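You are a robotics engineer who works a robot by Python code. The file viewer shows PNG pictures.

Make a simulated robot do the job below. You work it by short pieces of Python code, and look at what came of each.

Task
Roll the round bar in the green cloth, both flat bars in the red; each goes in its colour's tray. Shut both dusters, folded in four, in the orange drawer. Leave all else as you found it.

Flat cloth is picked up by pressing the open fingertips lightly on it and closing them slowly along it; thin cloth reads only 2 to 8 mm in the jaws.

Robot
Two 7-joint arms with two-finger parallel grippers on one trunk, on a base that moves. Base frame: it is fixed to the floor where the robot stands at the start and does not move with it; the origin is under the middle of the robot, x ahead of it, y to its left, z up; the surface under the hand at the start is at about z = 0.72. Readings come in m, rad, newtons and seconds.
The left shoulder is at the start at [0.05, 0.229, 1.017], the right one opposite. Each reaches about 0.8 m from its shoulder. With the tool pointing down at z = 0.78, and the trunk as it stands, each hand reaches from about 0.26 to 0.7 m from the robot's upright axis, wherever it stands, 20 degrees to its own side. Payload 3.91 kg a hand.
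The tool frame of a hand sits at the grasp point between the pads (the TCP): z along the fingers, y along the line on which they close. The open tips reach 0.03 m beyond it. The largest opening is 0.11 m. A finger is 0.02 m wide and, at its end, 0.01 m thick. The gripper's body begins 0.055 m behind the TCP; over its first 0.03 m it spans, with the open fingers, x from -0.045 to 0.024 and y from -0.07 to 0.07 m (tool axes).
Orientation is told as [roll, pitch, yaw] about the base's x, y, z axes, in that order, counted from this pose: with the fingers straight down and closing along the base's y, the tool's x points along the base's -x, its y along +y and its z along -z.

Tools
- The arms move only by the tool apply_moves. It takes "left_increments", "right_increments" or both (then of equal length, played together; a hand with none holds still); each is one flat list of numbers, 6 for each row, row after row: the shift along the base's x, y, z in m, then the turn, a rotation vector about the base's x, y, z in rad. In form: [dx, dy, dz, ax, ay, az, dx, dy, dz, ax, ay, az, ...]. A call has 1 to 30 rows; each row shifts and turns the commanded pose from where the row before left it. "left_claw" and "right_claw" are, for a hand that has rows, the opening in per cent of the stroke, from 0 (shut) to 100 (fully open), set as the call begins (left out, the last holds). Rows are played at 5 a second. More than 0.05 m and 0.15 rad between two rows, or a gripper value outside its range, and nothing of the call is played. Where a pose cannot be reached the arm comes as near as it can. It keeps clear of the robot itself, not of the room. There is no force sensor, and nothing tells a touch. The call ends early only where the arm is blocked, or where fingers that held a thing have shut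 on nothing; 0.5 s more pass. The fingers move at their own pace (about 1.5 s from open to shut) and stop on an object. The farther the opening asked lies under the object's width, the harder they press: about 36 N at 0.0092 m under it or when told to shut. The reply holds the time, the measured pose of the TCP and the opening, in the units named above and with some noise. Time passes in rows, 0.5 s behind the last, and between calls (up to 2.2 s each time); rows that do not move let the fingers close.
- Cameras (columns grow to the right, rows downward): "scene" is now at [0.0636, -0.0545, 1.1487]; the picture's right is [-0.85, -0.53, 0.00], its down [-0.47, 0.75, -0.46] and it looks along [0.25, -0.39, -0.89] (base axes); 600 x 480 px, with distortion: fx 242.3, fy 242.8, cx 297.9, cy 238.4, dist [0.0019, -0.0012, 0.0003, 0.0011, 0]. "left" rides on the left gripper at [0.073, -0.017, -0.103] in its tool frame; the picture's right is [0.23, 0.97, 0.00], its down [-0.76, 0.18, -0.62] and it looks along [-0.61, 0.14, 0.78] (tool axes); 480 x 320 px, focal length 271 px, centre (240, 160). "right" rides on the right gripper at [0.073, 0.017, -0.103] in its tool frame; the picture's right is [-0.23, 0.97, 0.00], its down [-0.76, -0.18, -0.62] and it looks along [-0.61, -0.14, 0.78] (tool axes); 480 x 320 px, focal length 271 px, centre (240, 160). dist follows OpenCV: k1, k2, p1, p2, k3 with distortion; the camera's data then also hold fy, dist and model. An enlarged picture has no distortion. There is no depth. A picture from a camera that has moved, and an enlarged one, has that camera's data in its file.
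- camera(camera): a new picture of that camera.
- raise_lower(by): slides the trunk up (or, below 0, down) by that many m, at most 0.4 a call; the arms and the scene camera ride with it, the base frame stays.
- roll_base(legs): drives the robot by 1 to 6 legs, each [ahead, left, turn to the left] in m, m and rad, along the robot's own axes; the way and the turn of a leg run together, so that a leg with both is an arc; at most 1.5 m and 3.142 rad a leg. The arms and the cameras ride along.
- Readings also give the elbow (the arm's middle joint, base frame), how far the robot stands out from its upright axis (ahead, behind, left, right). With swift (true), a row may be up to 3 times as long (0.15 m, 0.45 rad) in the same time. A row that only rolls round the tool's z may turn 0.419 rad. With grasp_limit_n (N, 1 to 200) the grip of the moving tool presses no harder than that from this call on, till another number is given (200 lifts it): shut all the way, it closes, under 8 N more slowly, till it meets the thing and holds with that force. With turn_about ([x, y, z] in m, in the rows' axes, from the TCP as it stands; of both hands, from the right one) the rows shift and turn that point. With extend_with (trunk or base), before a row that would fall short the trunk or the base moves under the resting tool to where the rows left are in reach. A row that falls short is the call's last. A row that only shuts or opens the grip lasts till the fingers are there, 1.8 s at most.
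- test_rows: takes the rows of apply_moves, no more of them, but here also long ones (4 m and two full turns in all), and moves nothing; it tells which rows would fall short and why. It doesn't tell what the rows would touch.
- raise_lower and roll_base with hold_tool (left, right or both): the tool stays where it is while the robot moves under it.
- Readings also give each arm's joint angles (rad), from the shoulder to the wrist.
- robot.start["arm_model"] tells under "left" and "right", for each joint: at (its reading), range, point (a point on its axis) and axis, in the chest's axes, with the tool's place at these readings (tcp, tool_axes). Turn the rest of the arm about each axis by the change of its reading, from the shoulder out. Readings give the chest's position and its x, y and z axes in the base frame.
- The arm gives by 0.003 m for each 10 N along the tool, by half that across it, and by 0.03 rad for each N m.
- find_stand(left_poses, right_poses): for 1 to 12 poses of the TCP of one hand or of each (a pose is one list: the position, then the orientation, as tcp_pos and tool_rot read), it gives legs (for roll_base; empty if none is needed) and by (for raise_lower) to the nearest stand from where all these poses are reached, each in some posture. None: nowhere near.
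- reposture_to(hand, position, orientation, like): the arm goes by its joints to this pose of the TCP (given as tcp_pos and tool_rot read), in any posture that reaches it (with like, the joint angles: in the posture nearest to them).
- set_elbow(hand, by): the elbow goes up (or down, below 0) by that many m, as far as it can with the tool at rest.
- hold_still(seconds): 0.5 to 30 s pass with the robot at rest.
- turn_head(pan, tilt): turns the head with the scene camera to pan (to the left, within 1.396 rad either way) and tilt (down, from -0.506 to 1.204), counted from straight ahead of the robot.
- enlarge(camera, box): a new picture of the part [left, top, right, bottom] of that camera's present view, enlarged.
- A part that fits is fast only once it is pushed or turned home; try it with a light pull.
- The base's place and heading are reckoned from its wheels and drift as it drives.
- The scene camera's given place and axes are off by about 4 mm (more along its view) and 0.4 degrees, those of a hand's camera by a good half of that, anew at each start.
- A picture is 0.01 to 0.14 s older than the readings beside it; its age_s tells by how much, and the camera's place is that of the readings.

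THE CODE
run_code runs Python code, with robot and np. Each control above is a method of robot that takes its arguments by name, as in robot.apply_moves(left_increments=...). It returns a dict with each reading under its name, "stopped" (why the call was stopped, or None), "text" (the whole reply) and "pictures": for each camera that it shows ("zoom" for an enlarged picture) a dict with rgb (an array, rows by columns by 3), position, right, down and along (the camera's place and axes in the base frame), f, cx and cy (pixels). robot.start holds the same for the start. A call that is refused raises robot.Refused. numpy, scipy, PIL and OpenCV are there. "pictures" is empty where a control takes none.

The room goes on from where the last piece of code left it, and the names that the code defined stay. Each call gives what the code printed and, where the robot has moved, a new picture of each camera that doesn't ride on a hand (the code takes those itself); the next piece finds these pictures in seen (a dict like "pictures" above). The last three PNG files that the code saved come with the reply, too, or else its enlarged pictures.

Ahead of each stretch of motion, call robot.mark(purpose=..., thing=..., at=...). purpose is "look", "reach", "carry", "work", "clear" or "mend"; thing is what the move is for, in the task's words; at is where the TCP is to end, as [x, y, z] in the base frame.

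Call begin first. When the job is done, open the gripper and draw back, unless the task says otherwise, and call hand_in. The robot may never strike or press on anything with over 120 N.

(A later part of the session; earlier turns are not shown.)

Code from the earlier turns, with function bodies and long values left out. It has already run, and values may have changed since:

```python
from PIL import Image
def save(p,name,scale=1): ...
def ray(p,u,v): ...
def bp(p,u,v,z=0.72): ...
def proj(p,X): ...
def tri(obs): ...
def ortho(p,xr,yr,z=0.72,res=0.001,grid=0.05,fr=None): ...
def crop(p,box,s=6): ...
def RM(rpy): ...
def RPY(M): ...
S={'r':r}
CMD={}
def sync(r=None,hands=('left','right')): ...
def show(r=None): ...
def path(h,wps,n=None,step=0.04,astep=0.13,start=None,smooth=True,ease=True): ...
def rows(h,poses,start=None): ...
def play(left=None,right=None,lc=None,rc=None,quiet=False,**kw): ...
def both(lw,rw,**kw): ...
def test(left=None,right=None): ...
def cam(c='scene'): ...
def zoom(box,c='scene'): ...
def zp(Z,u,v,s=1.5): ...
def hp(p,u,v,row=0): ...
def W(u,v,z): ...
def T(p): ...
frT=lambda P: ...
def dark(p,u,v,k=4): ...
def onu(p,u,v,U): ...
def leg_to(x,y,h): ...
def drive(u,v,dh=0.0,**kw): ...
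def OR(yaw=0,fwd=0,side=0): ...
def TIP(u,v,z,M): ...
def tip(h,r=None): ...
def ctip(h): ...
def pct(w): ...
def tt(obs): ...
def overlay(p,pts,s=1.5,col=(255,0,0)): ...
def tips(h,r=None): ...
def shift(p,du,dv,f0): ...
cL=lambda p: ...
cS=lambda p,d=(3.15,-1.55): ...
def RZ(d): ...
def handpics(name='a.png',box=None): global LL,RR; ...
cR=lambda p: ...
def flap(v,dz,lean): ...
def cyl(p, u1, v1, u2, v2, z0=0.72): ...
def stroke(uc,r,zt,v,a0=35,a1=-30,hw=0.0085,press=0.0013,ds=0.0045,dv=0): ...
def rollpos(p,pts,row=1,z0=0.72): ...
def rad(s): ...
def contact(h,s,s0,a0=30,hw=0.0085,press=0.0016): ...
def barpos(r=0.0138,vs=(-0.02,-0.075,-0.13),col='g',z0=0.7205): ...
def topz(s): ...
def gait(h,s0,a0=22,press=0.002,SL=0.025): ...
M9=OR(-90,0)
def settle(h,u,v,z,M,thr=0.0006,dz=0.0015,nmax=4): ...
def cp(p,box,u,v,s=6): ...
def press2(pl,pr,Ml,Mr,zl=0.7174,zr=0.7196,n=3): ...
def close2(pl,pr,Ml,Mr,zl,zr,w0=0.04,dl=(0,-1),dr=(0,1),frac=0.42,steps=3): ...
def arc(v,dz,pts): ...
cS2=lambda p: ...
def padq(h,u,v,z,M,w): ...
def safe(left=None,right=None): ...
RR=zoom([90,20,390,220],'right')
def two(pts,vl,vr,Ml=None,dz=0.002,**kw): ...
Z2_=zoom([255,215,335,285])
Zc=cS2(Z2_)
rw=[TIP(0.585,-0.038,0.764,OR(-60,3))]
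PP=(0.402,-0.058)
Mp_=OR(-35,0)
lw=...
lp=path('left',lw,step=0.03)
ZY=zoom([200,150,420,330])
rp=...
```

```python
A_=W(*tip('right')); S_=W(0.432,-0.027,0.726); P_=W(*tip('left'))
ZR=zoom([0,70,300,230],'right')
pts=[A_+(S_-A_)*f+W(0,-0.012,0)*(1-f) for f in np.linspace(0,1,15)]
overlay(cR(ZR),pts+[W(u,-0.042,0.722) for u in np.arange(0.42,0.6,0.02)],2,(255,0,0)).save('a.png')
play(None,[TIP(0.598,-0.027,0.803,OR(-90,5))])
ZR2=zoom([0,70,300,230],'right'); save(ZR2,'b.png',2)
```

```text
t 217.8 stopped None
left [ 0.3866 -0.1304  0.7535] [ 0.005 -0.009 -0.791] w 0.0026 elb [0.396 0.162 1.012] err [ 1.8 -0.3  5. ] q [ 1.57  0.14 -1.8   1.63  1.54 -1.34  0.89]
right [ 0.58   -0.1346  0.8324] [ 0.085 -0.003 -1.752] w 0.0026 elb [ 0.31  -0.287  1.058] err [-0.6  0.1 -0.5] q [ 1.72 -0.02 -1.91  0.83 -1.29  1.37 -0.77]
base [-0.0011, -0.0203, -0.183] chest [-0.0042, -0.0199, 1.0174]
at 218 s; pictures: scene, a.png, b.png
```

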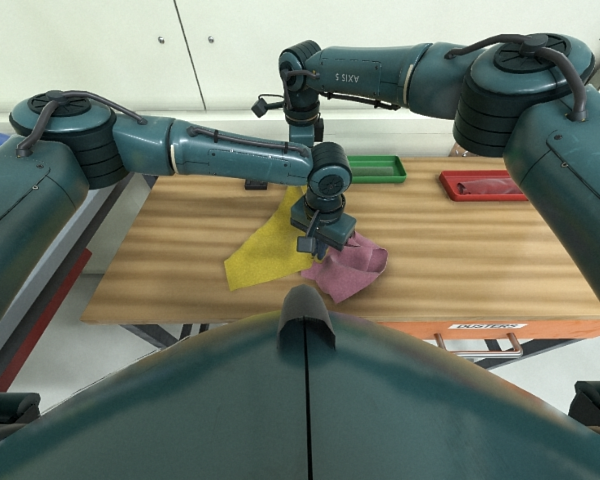

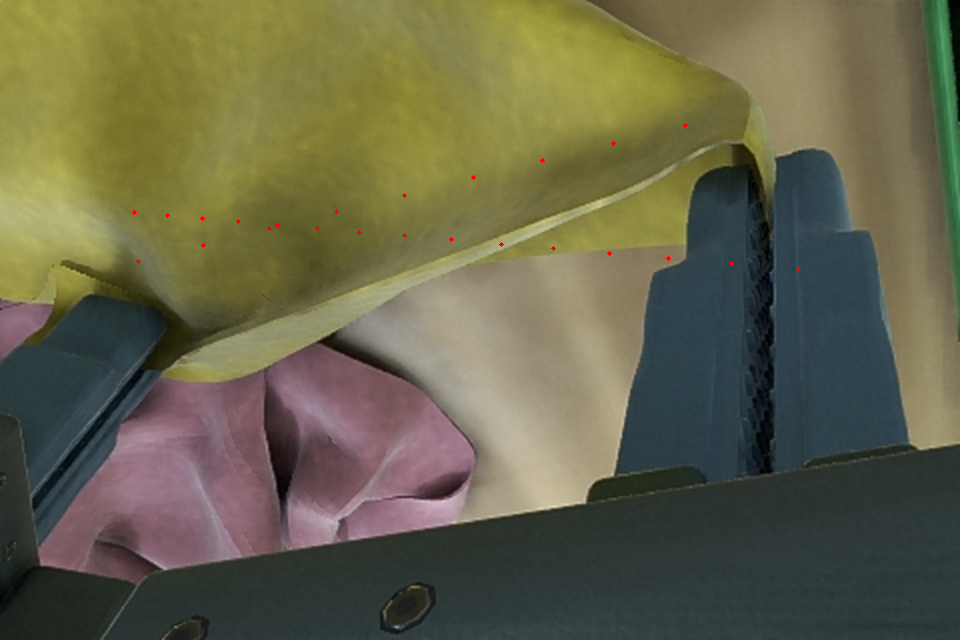

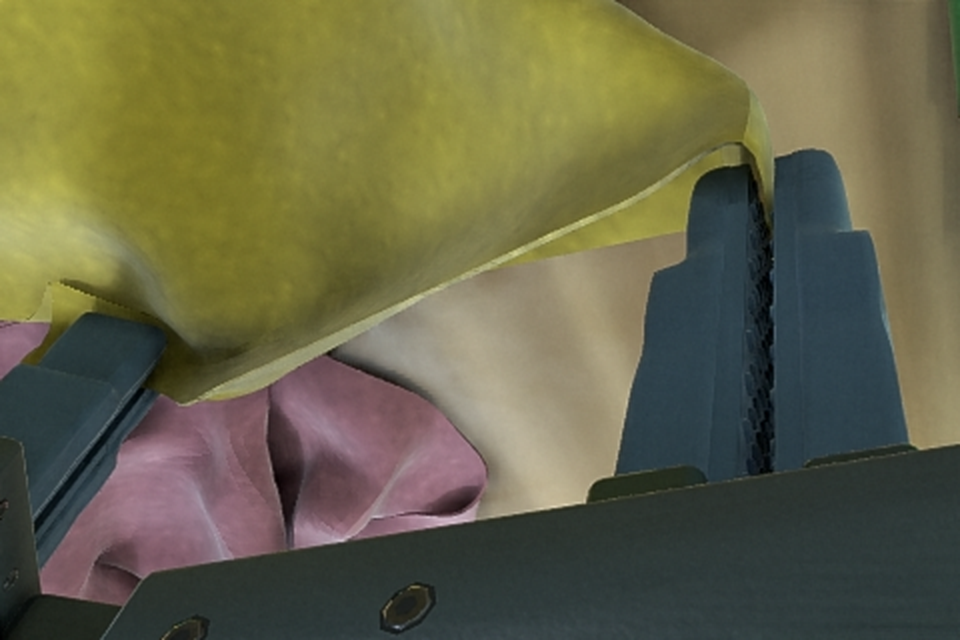

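```python
lw=[TIP(PP[0]+0.005,-0.045,0.765,OR(-38)),TIP(0.43,0.07,0.82,OR(-65)),TIP(0.48,0.19,0.86,OR(-88))]
rw=[TIP(0.59,-0.028,0.803,OR(-90,4)),TIP(0.57,-0.03,0.825,OR(-90,2)),TIP(0.52,-0.035,0.862,M9)]
lp,rp=both(lw,rw,step=0.03)
print(len(lp),np.round([np.linalg.norm(a[0]-b[0]) for a,b in zip(lp,rp)],3))
safe(lp,rp); play(lp,rp)
ZY=zoom([160,130,420,330]); save(ZY,'b.png',1.8)
Z2_=zoom([265,200,345,280]); save(Z2_,'c.png',1.6)
handpics('a.png')
```

```text
12 [0.198 0.185 0.174 0.164 0.158 0.159 0.165 0.174 0.187 0.201 0.215 0.229]
t 220.8 stopped None
left [0.5059 0.0996 0.89  ] [ 0.005 -0.004 -1.714] w 0.0026 elb [0.348 0.357 1.065] err [-0.6 -0.   0. ] q [ 1.78  0.79 -1.66  1.7   1.72 -1.61 -0.63]
right [ 0.5052 -0.1298  0.8917] [-0.002  0.002 -1.752] w 0.0026 elb [ 0.29  -0.338  1.106] err [ 0.2 -0.9 -0.3] q [ 1.88  0.16 -1.85  1.23 -1.2   1.47 -0.56]
base [-0.0011, -0.0204, -0.183] chest [-0.0039, -0.02, 1.0175]
at 221 s; pictures: scene, b.png, c.png, a.png
```

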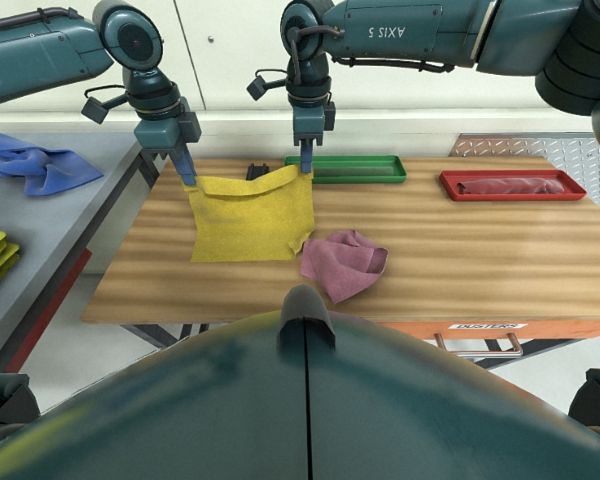

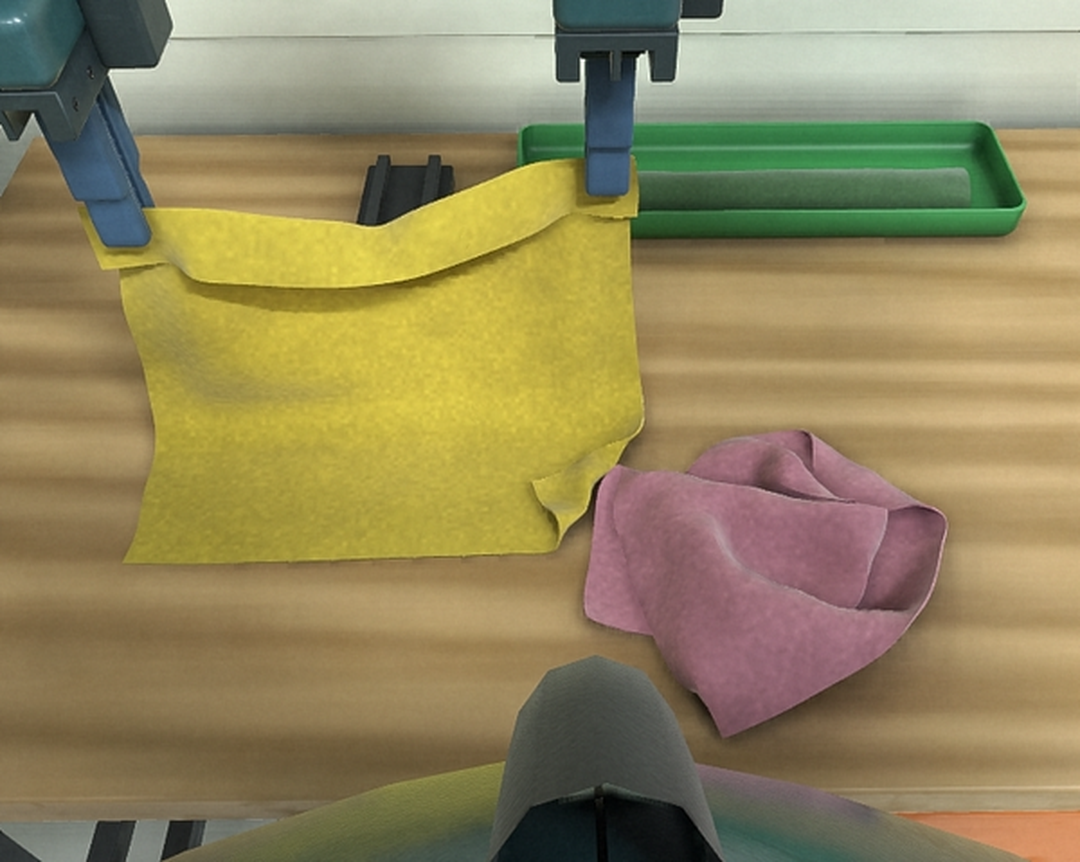

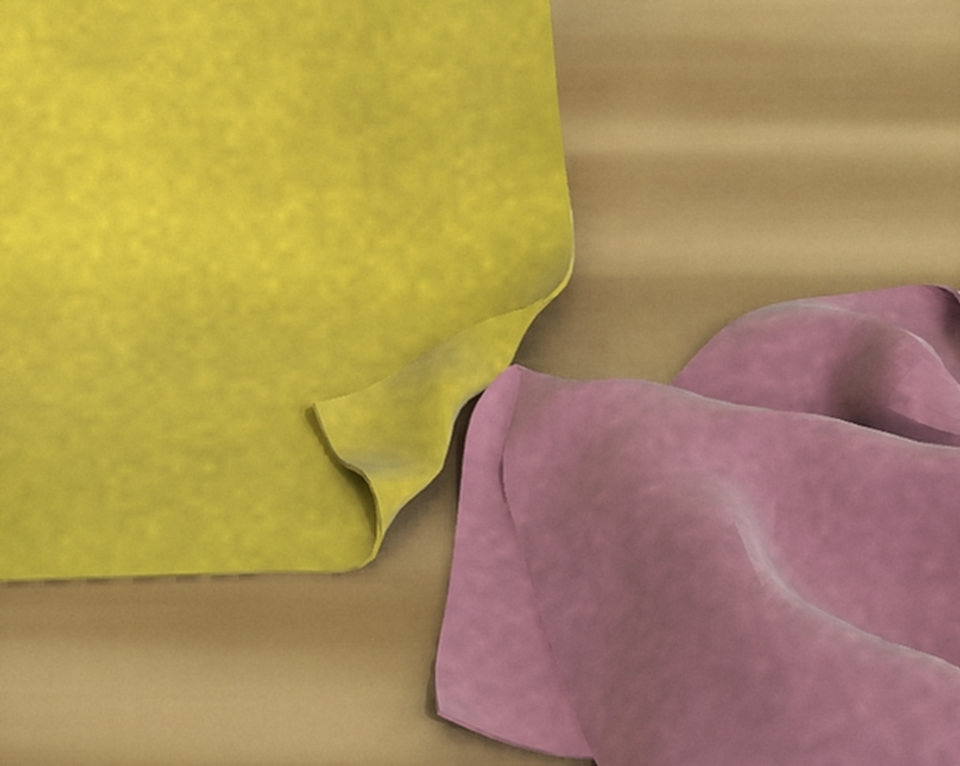

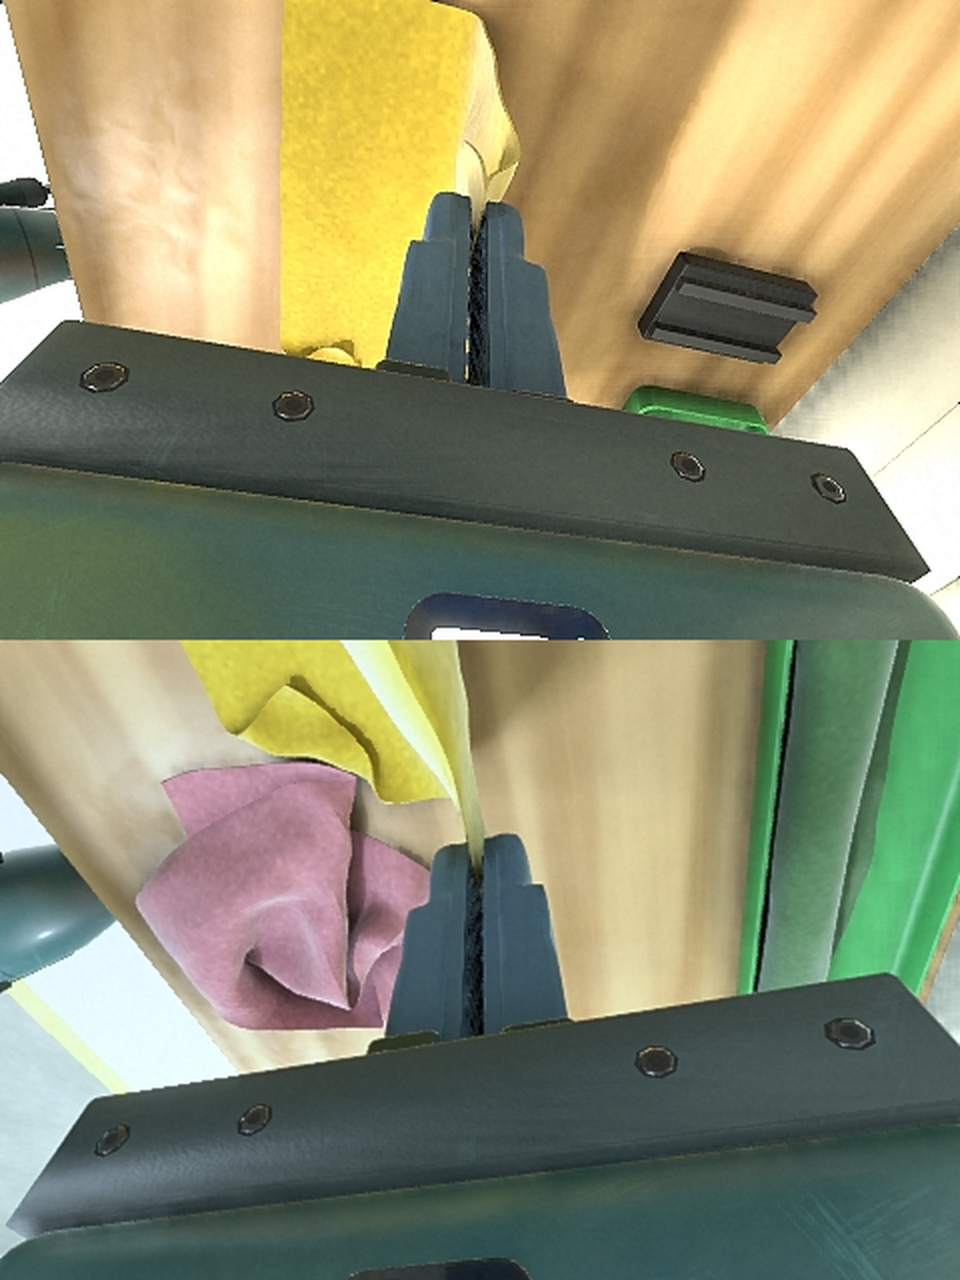

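```python
Za=zoom([290,228,322,254]); save(Za,'a.png',1.6)
Zb=zoom([105,15,205,95],'right'); save(Zb,'b.png',2.2)
```

```text
at 221 s; pictures: a.png, b.png
```

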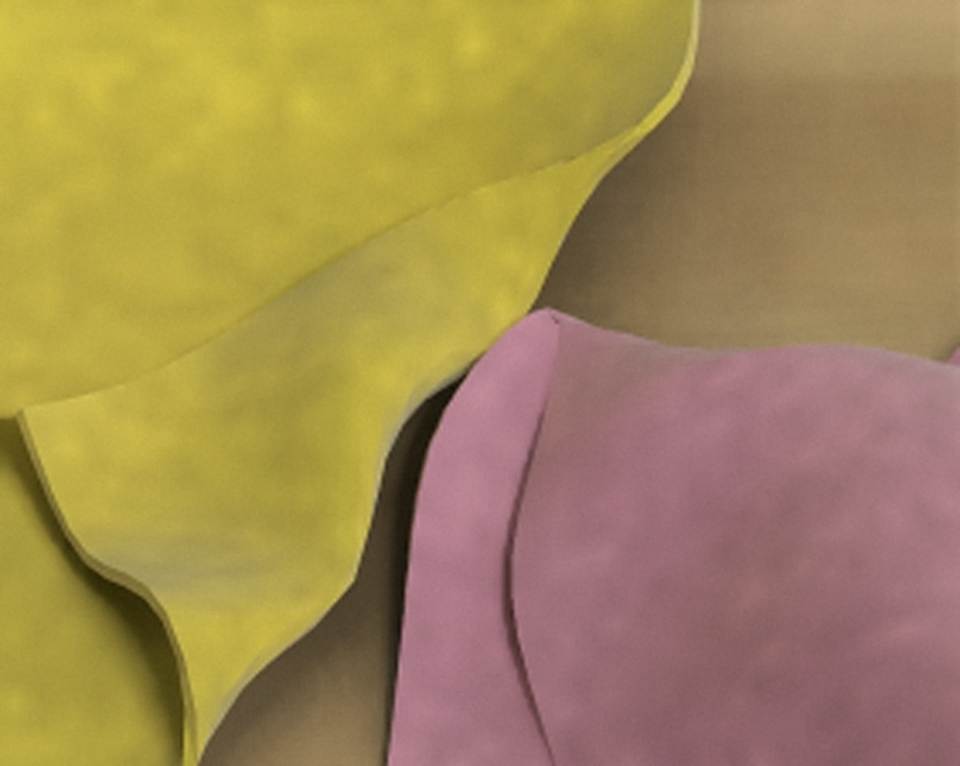

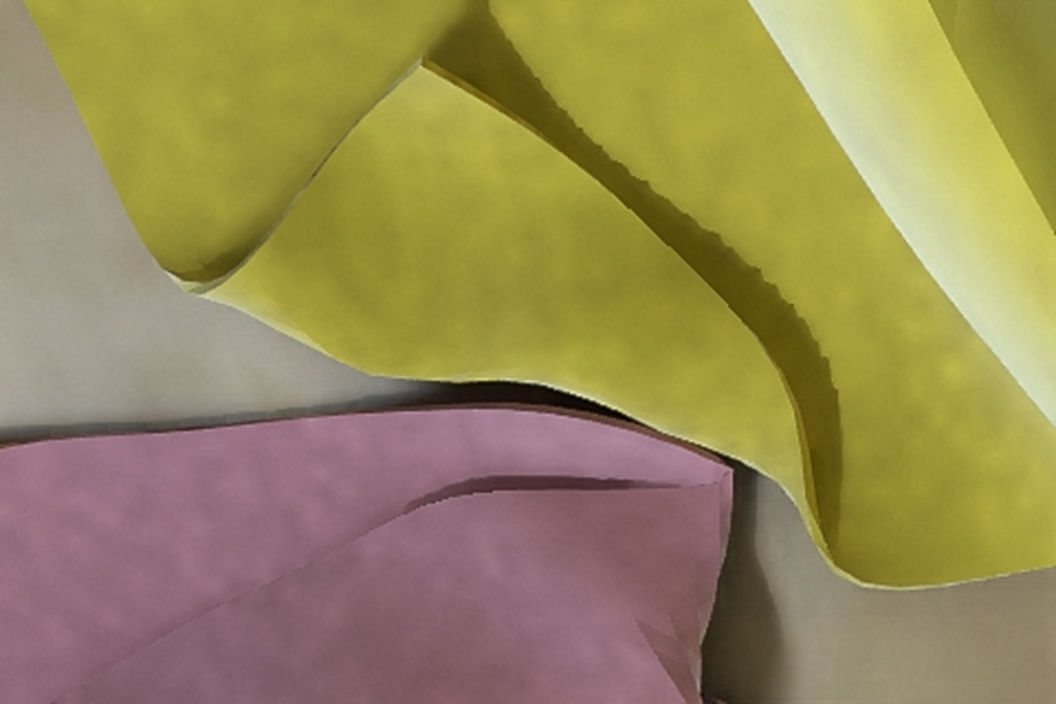

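```python
print('pink tip',tt([zp(cS2(Za),548,308,1.6),zp(cR(Zb),733,470,2.2)]))
print('D',tt([zp(cS2(Za),22,410,1.6),zp(cR(Zb),422,62,2.2)]))
print('crease kink',tt([zp(cS2(Za),355,577,1.6),zp(cR(Zb),372,375,2.2)]))
print('pink corner',tt([zp(cS2(Z2_),437,714,1.6),hp(cR(RR),161,782,1)]))
print('yellow fold AD',T(bp(*zp(cR(Zb),880,588,2.2),0.722)))
```

```text
pink tip (array([ 0.4502, -0.0416,  0.7255]), array([0.7, 0.7]))
D (array([0.4359, 0.006 , 0.7288]), array([0.8, 0.8]))
crease kink (array([ 0.4168, -0.0227,  0.7293]), array([0.3, 0.3]))
pink corner (array([ 0.3538, -0.0219,  0.7271]), array([0.2, 0.2]))
yellow fold AD [ 0.46101101 -0.06059844  0.722     ]
at 221 s; pictures: none, as the robot has not moved
```

```python
PP=(0.428,-0.059); Mp_=OR(-20,0); Mr_=OR(-60,0)
lw=[TIP(0.42,0.09,0.83,OR(-60)),TIP(0.415,-0.03,0.79,OR(-28)),TIP(PP[0],PP[1],0.752,Mp_)]
rw=[TIP(0.57,-0.035,0.82,OR(-88)),TIP(0.59,-0.032,0.78,OR(-75)),TIP(0.592,-0.03,0.768,Mr_)]
lp,rp=both(lw,rw,step=0.03)
camR=lambda q: q[0]+q[1]@np.array([0.08,0.017,-0.103])
print(len(lp),np.round([np.linalg.norm(a[0]-b[0]) for a,b in zip(lp,rp)],3),np.round([np.linalg.norm((a[0]-camR(b))[:2]) for a,b in zip(lp,rp)],3))
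safe(lp,rp); play(lp,rp)
handpics('a.png')
```

```text
12 [0.22  0.214 0.208 0.204 0.199 0.193 0.189 0.183 0.179 0.175 0.171 0.167] [0.153 0.154 0.158 0.165 0.171 0.172 0.176 0.178 0.179 0.18  0.178 0.175]
t 224.2 stopped None
left [ 0.409  -0.1362  0.7822] [ 0.003  0.003 -0.532] w 0.0026 elb [0.395 0.158 1.029] err [-1.2 -0.4  0.2] q [ 1.62  0.12 -1.78  1.54  1.63 -1.38  1.06]
right [ 0.5767 -0.1375  0.7972] [ 0.002  0.002 -1.234] w 0.0026 elb [ 0.313 -0.277  1.028] err [ 0.  -0.4 -0.8] q [ 1.63 -0.05 -1.87  0.72 -1.3   1.42 -1.36]
base [-0.0011, -0.0203, -0.183] chest [-0.004, -0.0199, 1.0163]
at 224 s; pictures: scene, a.png
```

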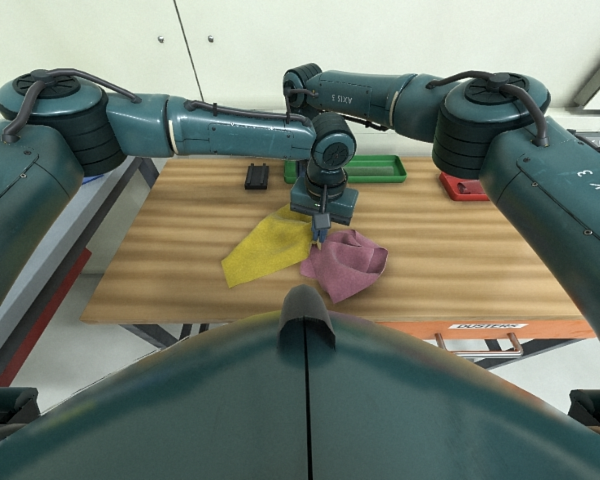

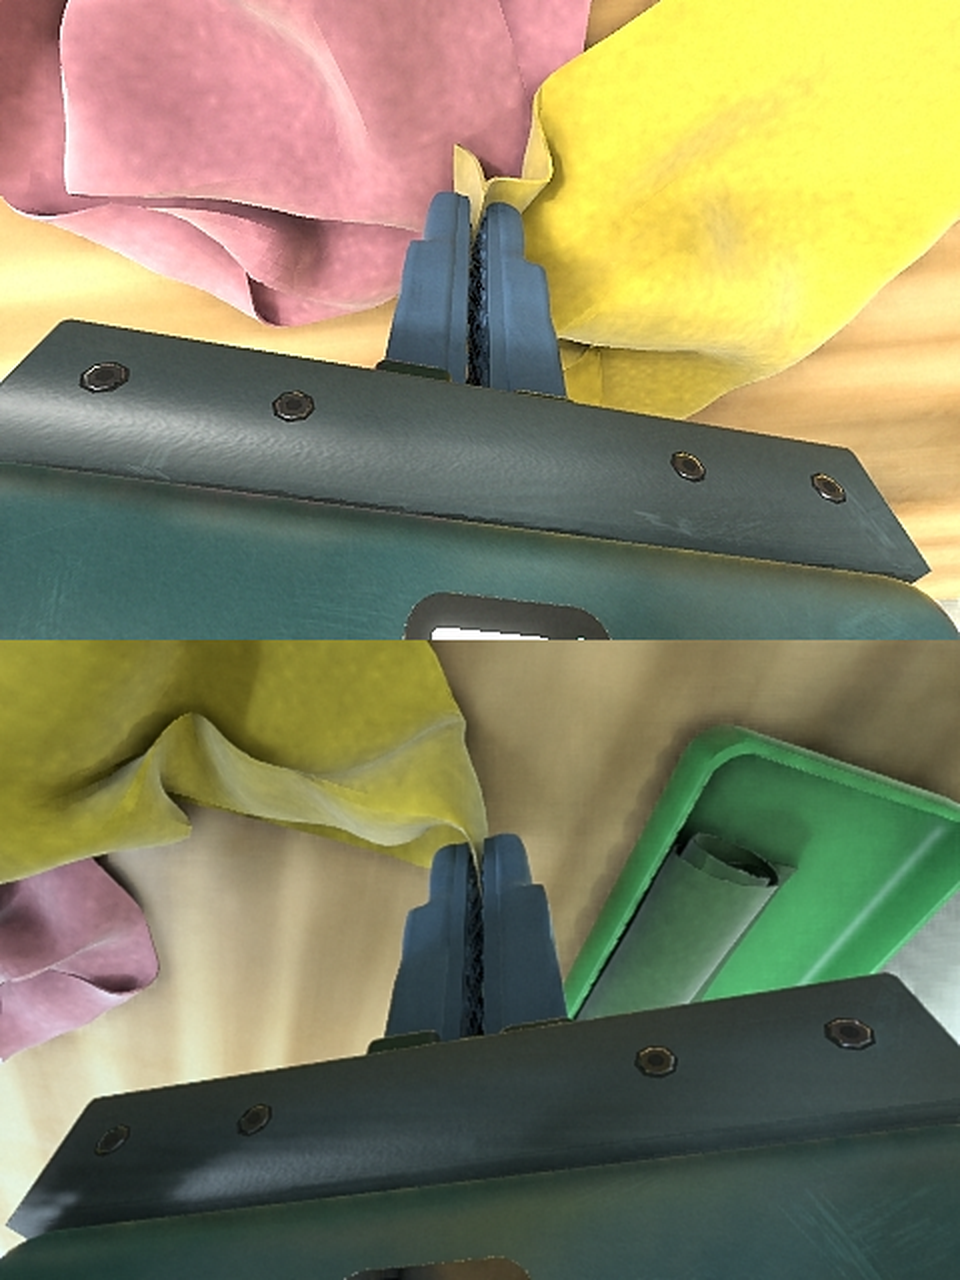

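```python
play(path('left',[TIP(PP[0],PP[1],0.7155,Mp_)],n=4),quiet=True); print('pin',tip('left'))
p0=np.array([0.592,-0.03,0.768]); p1=np.array([0.612,-0.022,0.826])
ims=[]
for f in (0.4,0.6,0.75,0.88,1.0):
    q=p0+(p1-p0)*f
    rp=path('right',[TIP(*q,OR(-60,8*f))],n=2); safe(None,rp)
    play(None,rp,quiet=True)
    e=(tip('right')-ctip('right'))*1000
    print(f,'right err',e.round(1),S['r']['right_gripper_width'],'d',round(np.linalg.norm(tip('right')-tip('left')),4),'left',((tip('left')-ctip('left'))*1000).round(1))
    ims.append(cam('right')['rgb'])
    if np.linalg.norm(e)>6.5: break
while len(ims)<6: ims.append(ims[-1]*0)
Image.fromarray(np.concatenate([np.concatenate(ims[i:i+2],1) for i in (0,2,4)],0)).save('a.png')
```

```text
pin [ 0.42702069 -0.0596168   0.72270012]
0.4 right err [ 0.4 -0.1  1. ] 0.0026 d 0.1896 left [-1.  -0.7  7.2]
0.6 right err [-0.2 -0.9  0.2] 0.0026 d 0.197 left [-0.9 -0.7  7.2]
0.75 right err [ 0.  -0.2  0.7] 0.0026 d 0.2039 left [-0.7 -0.8  7.3]
0.88 right err [-1.5 -0.3 -1.4] 0.0026 d 0.2069 left [-0.  -0.9  7.2]
1.0 right err [-2.2 -0.9 -2. ] 0.0026 d 0.2098 left [ 1.6 -0.8  7.5]
at 230 s; pictures: scene, a.png
```

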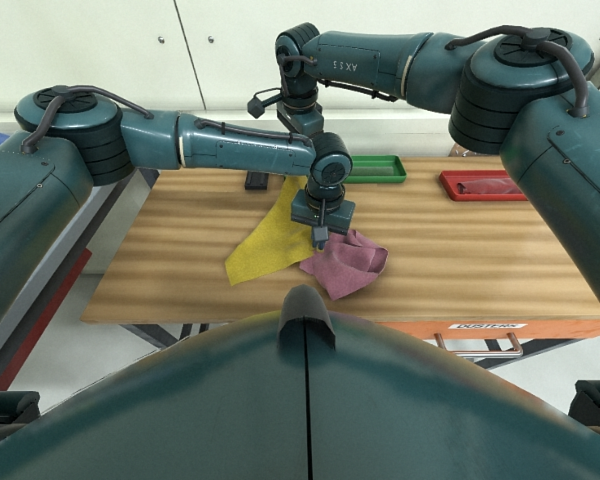

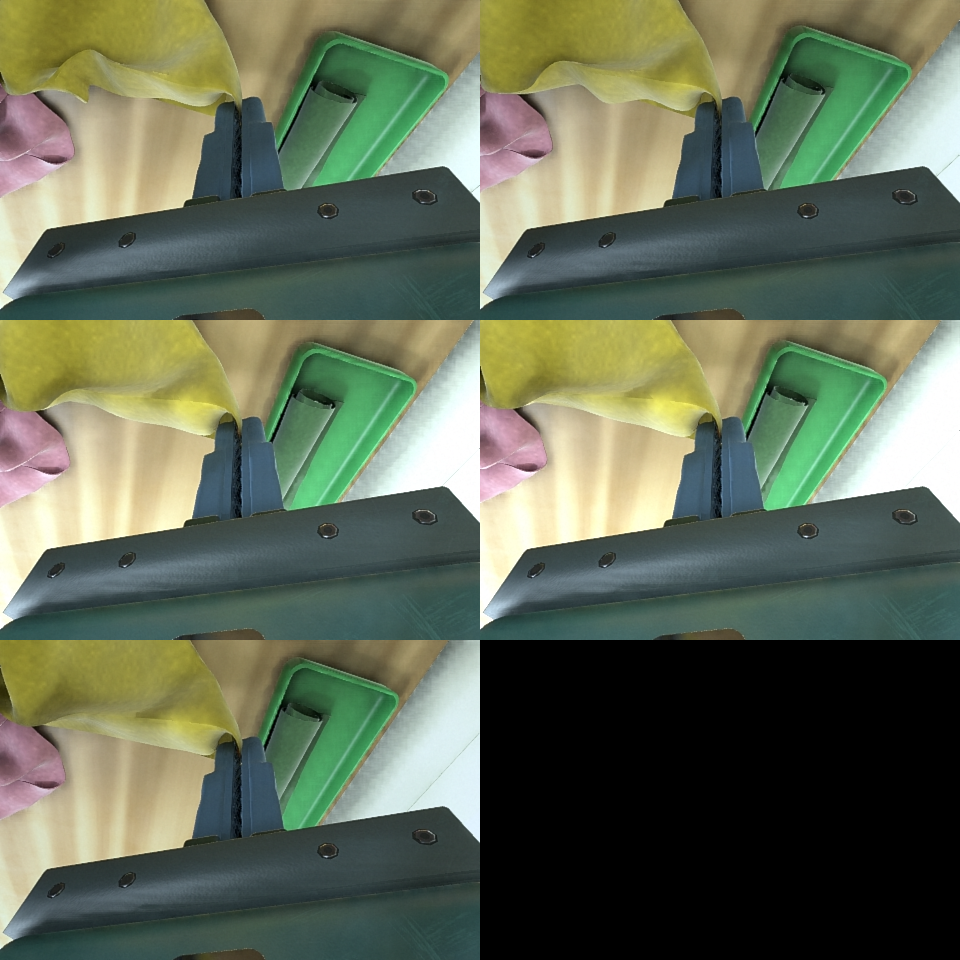

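```python
ims=[]
for f in (1.12,1.24,1.34):
    q=p0+(p1-p0)*f
    rp=[TIP(*q,OR(-60,8+6*(f-1)))]; safe(None,rp)
    play(None,rp+rp,quiet=True)
    e=(tip('right')-ctip('right'))*1000
    print(f,'right err',e.round(1),S['r']['right_gripper_width'],'d',round(np.linalg.norm(tip('right')-tip('left')),4),'left',((tip('left')-ctip('left'))*1000).round(1))
    ims.append(np.concatenate([cam('right')['rgb'],cam('left')['rgb']],1))
    if np.linalg.norm(e)>7 or np.linalg.norm(e)<1.2: break
Image.fromarray(np.concatenate(ims,0)).save('a.png')
```

```text
1.12 right err [-2.8 -1.1 -2.7] 0.0026 d 0.2134 left [ 2.6 -0.4  8. ]
1.24 right err [-3.9 -0.7 -3.7] 0.0026 d 0.2172 left [ 3.5 -0.6  8. ]
1.34 right err [-3.2 -1.3 -3.9] 0.0026 d 0.2219 left [ 3.9 -0.7  8.1]
at 232 s; pictures: scene, a.png
```

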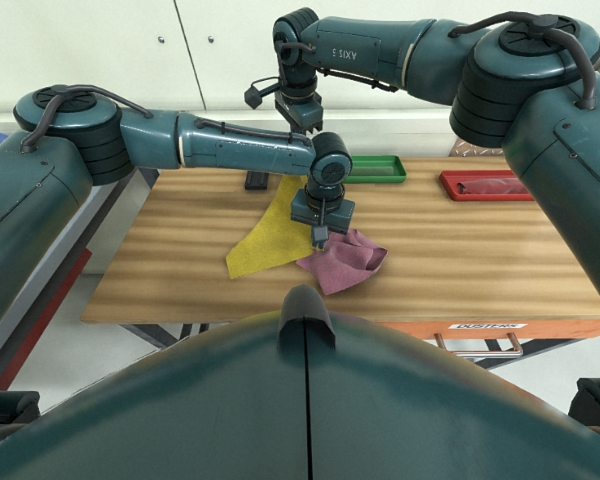

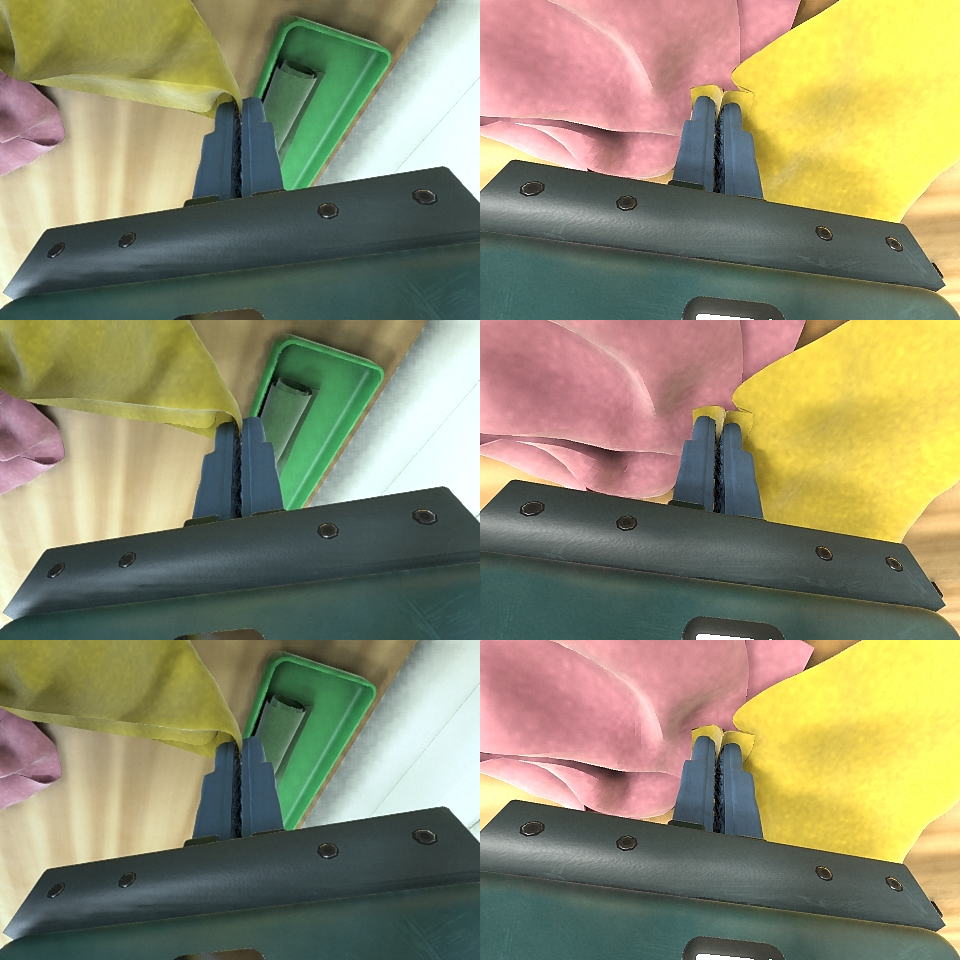

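```python
robot.mark(purpose="work",thing="yellow duster",at=list(TIP(0.48,0.205,0.88,M9)[0]))
play(None,path('right',[TIP(0.595,-0.028,0.815,OR(-65,7))],n=2),quiet=True)
lw=[TIP(PP[0],-0.052,0.765,OR(-24)),TIP(0.415,0.06,0.83,OR(-60)),TIP(0.45,0.203,0.89,M9)]
rw=[TIP(0.592,-0.028,0.818,OR(-70,6)),TIP(0.57,-0.03,0.84,OR(-85,3)),TIP(0.46,-0.033,0.892,M9)]
lp,rp=both(lw,rw,step=0.03)
print(len(lp),np.round([np.linalg.norm(a[0]-b[0]) for a,b in zip(lp,rp)],3),np.round([np.linalg.norm((a[0]-camR(b))[:2]) for a,b in zip(lp,rp)],3))
safe(lp,rp); play(lp,rp)
ZY=zoom([160,130,420,330]); save(ZY,'b.png',1.8)
Z2_=zoom([270,200,400,310]); save(Z2_,'c.png',1.8)
RR=zoom([0,0,240,200],'right'); save(RR,'a.png',2.2)
```

```text
14 [0.183 0.175 0.167 0.161 0.157 0.158 0.162 0.168 0.173 0.182 0.193 0.206
 0.221 0.236] [0.175 0.176 0.175 0.171 0.164 0.158 0.148 0.141 0.133 0.129 0.13  0.136
 0.146 0.158]
t 236.6 stopped None
left [0.4791 0.1179 0.9198] [ 0.002 -0.002 -1.756] w 0.0026 elb [0.332 0.378 1.072] err [-0.3  0.  -0.2] q [ 1.83  0.87 -1.61  1.8   1.77 -1.68 -0.63]
right [ 0.4469 -0.1163  0.9222] [-0.002 -0.002 -1.754] w 0.0026 elb [ 0.271 -0.358  1.138] err [ 0.6 -0.3  0.2] q [ 1.99  0.23 -1.83  1.5  -1.15  1.46 -0.39]
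base [-0.0011, -0.0204, -0.183] chest [-0.0038, -0.0201, 1.018]
at 238 s; pictures: scene, b.png, c.png, a.png
```

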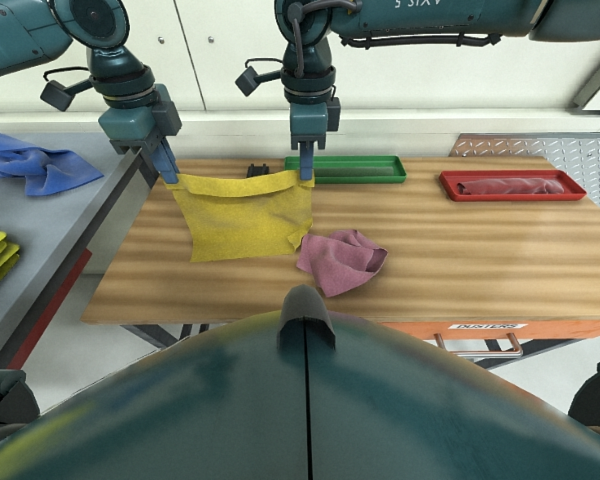

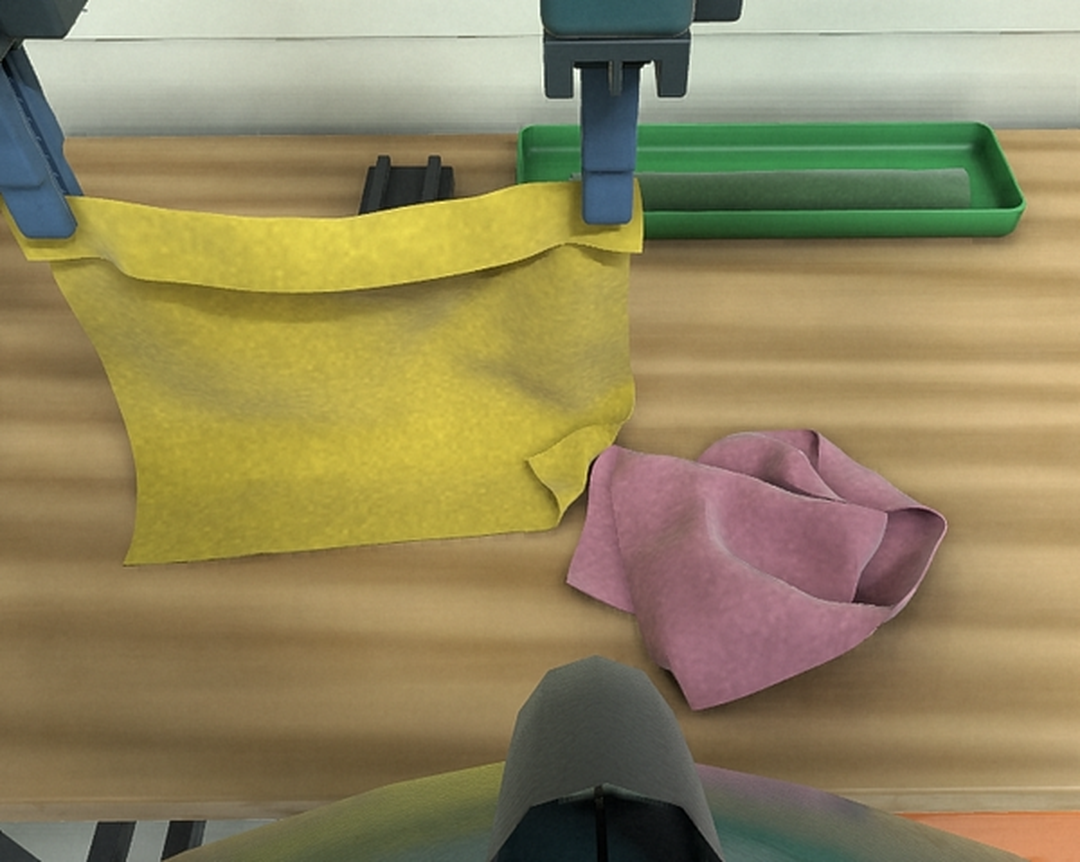

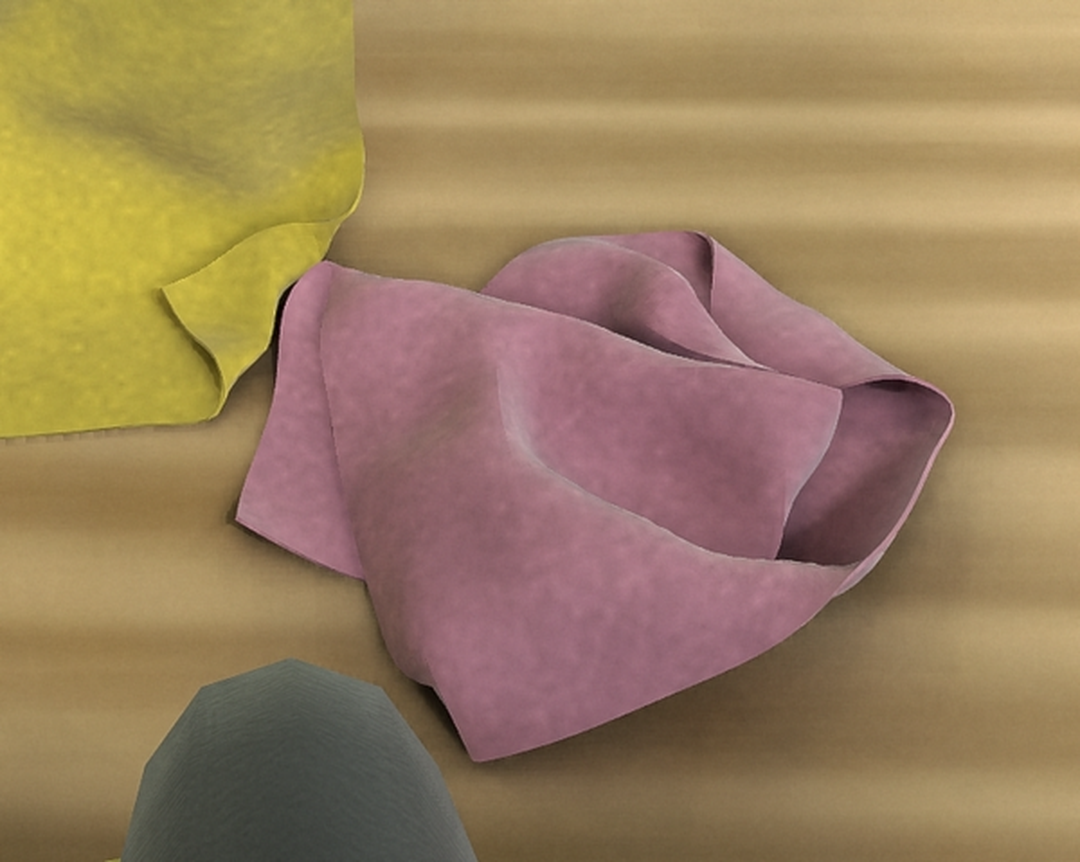

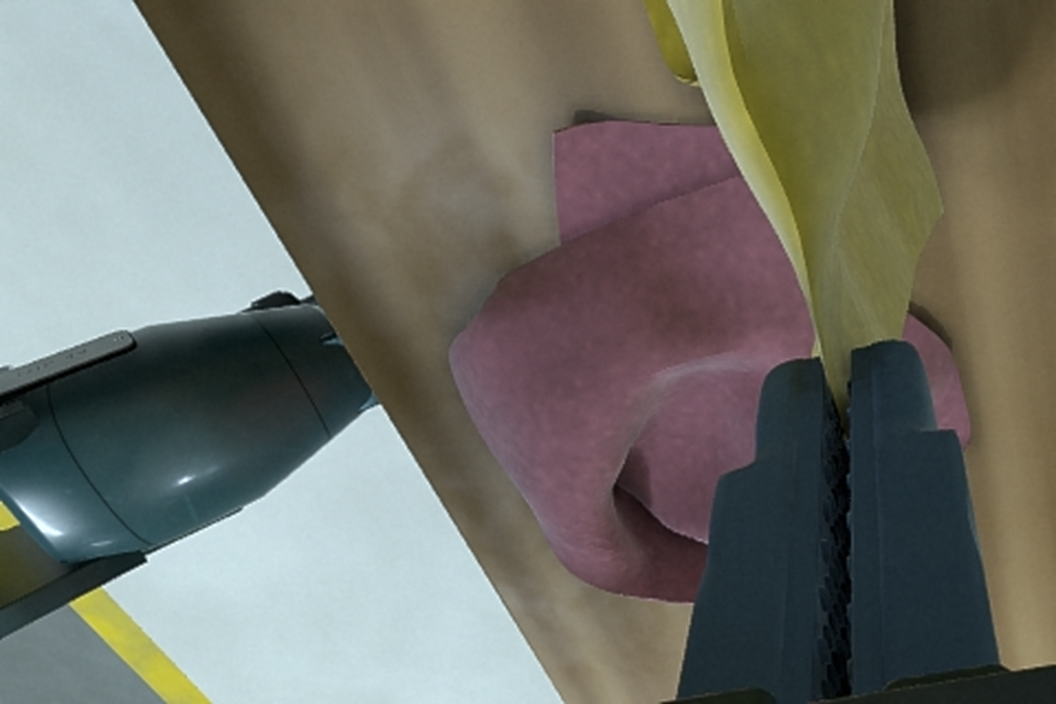

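```python
p=cam('scene'); save(p,'s.png',2)
show()
```

```text
t 236.6 stopped None
left [0.4791 0.1179 0.9198] [ 0.002 -0.002 -1.756] w 0.0026 elb [0.332 0.378 1.072] err [-0.3  0.  -0.2] q [ 1.83  0.87 -1.61  1.8   1.77 -1.68 -0.63]
right [ 0.4469 -0.1163  0.9222] [-0.002 -0.002 -1.754] w 0.0026 elb [ 0.271 -0.358  1.138] err [ 0.6 -0.3  0.2] q [ 1.99  0.23 -1.83  1.5  -1.15  1.46 -0.39]
base [-0.0011, -0.0204, -0.183] chest [-0.0038, -0.0201, 1.018]
at 238 s; pictures: s.png
```

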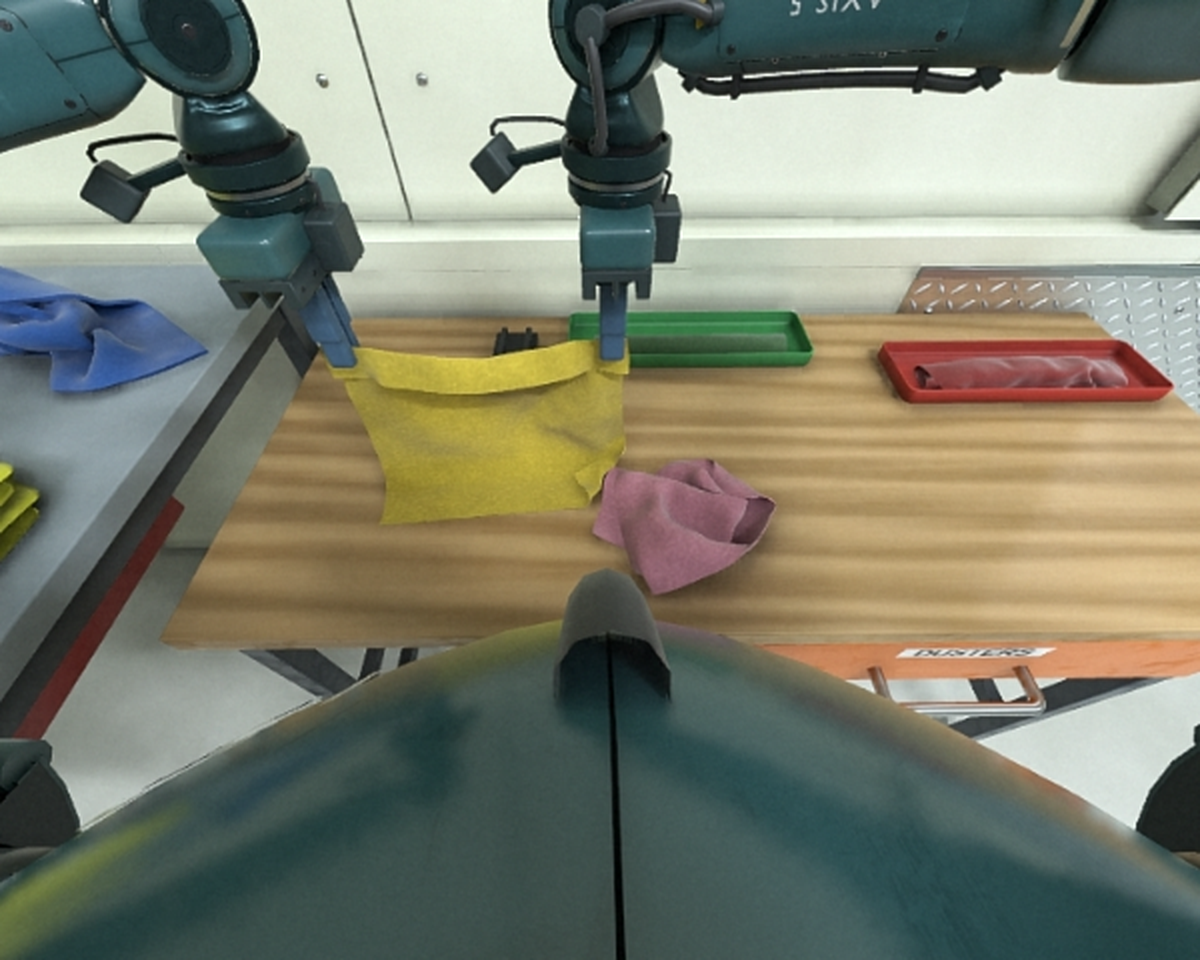

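```python
Z=zoom([180,160,400,320],'scene'); save(Z,'z.png',2)
Z2=zoom([275,210,355,274],'scene'); save(Z2,'z2.png',1.6)
handpics('a.png')
print(Z['rgb'].shape)
```

```text
(479, 600, 3)
at 238 s; pictures: z.png, z2.png, a.png
```

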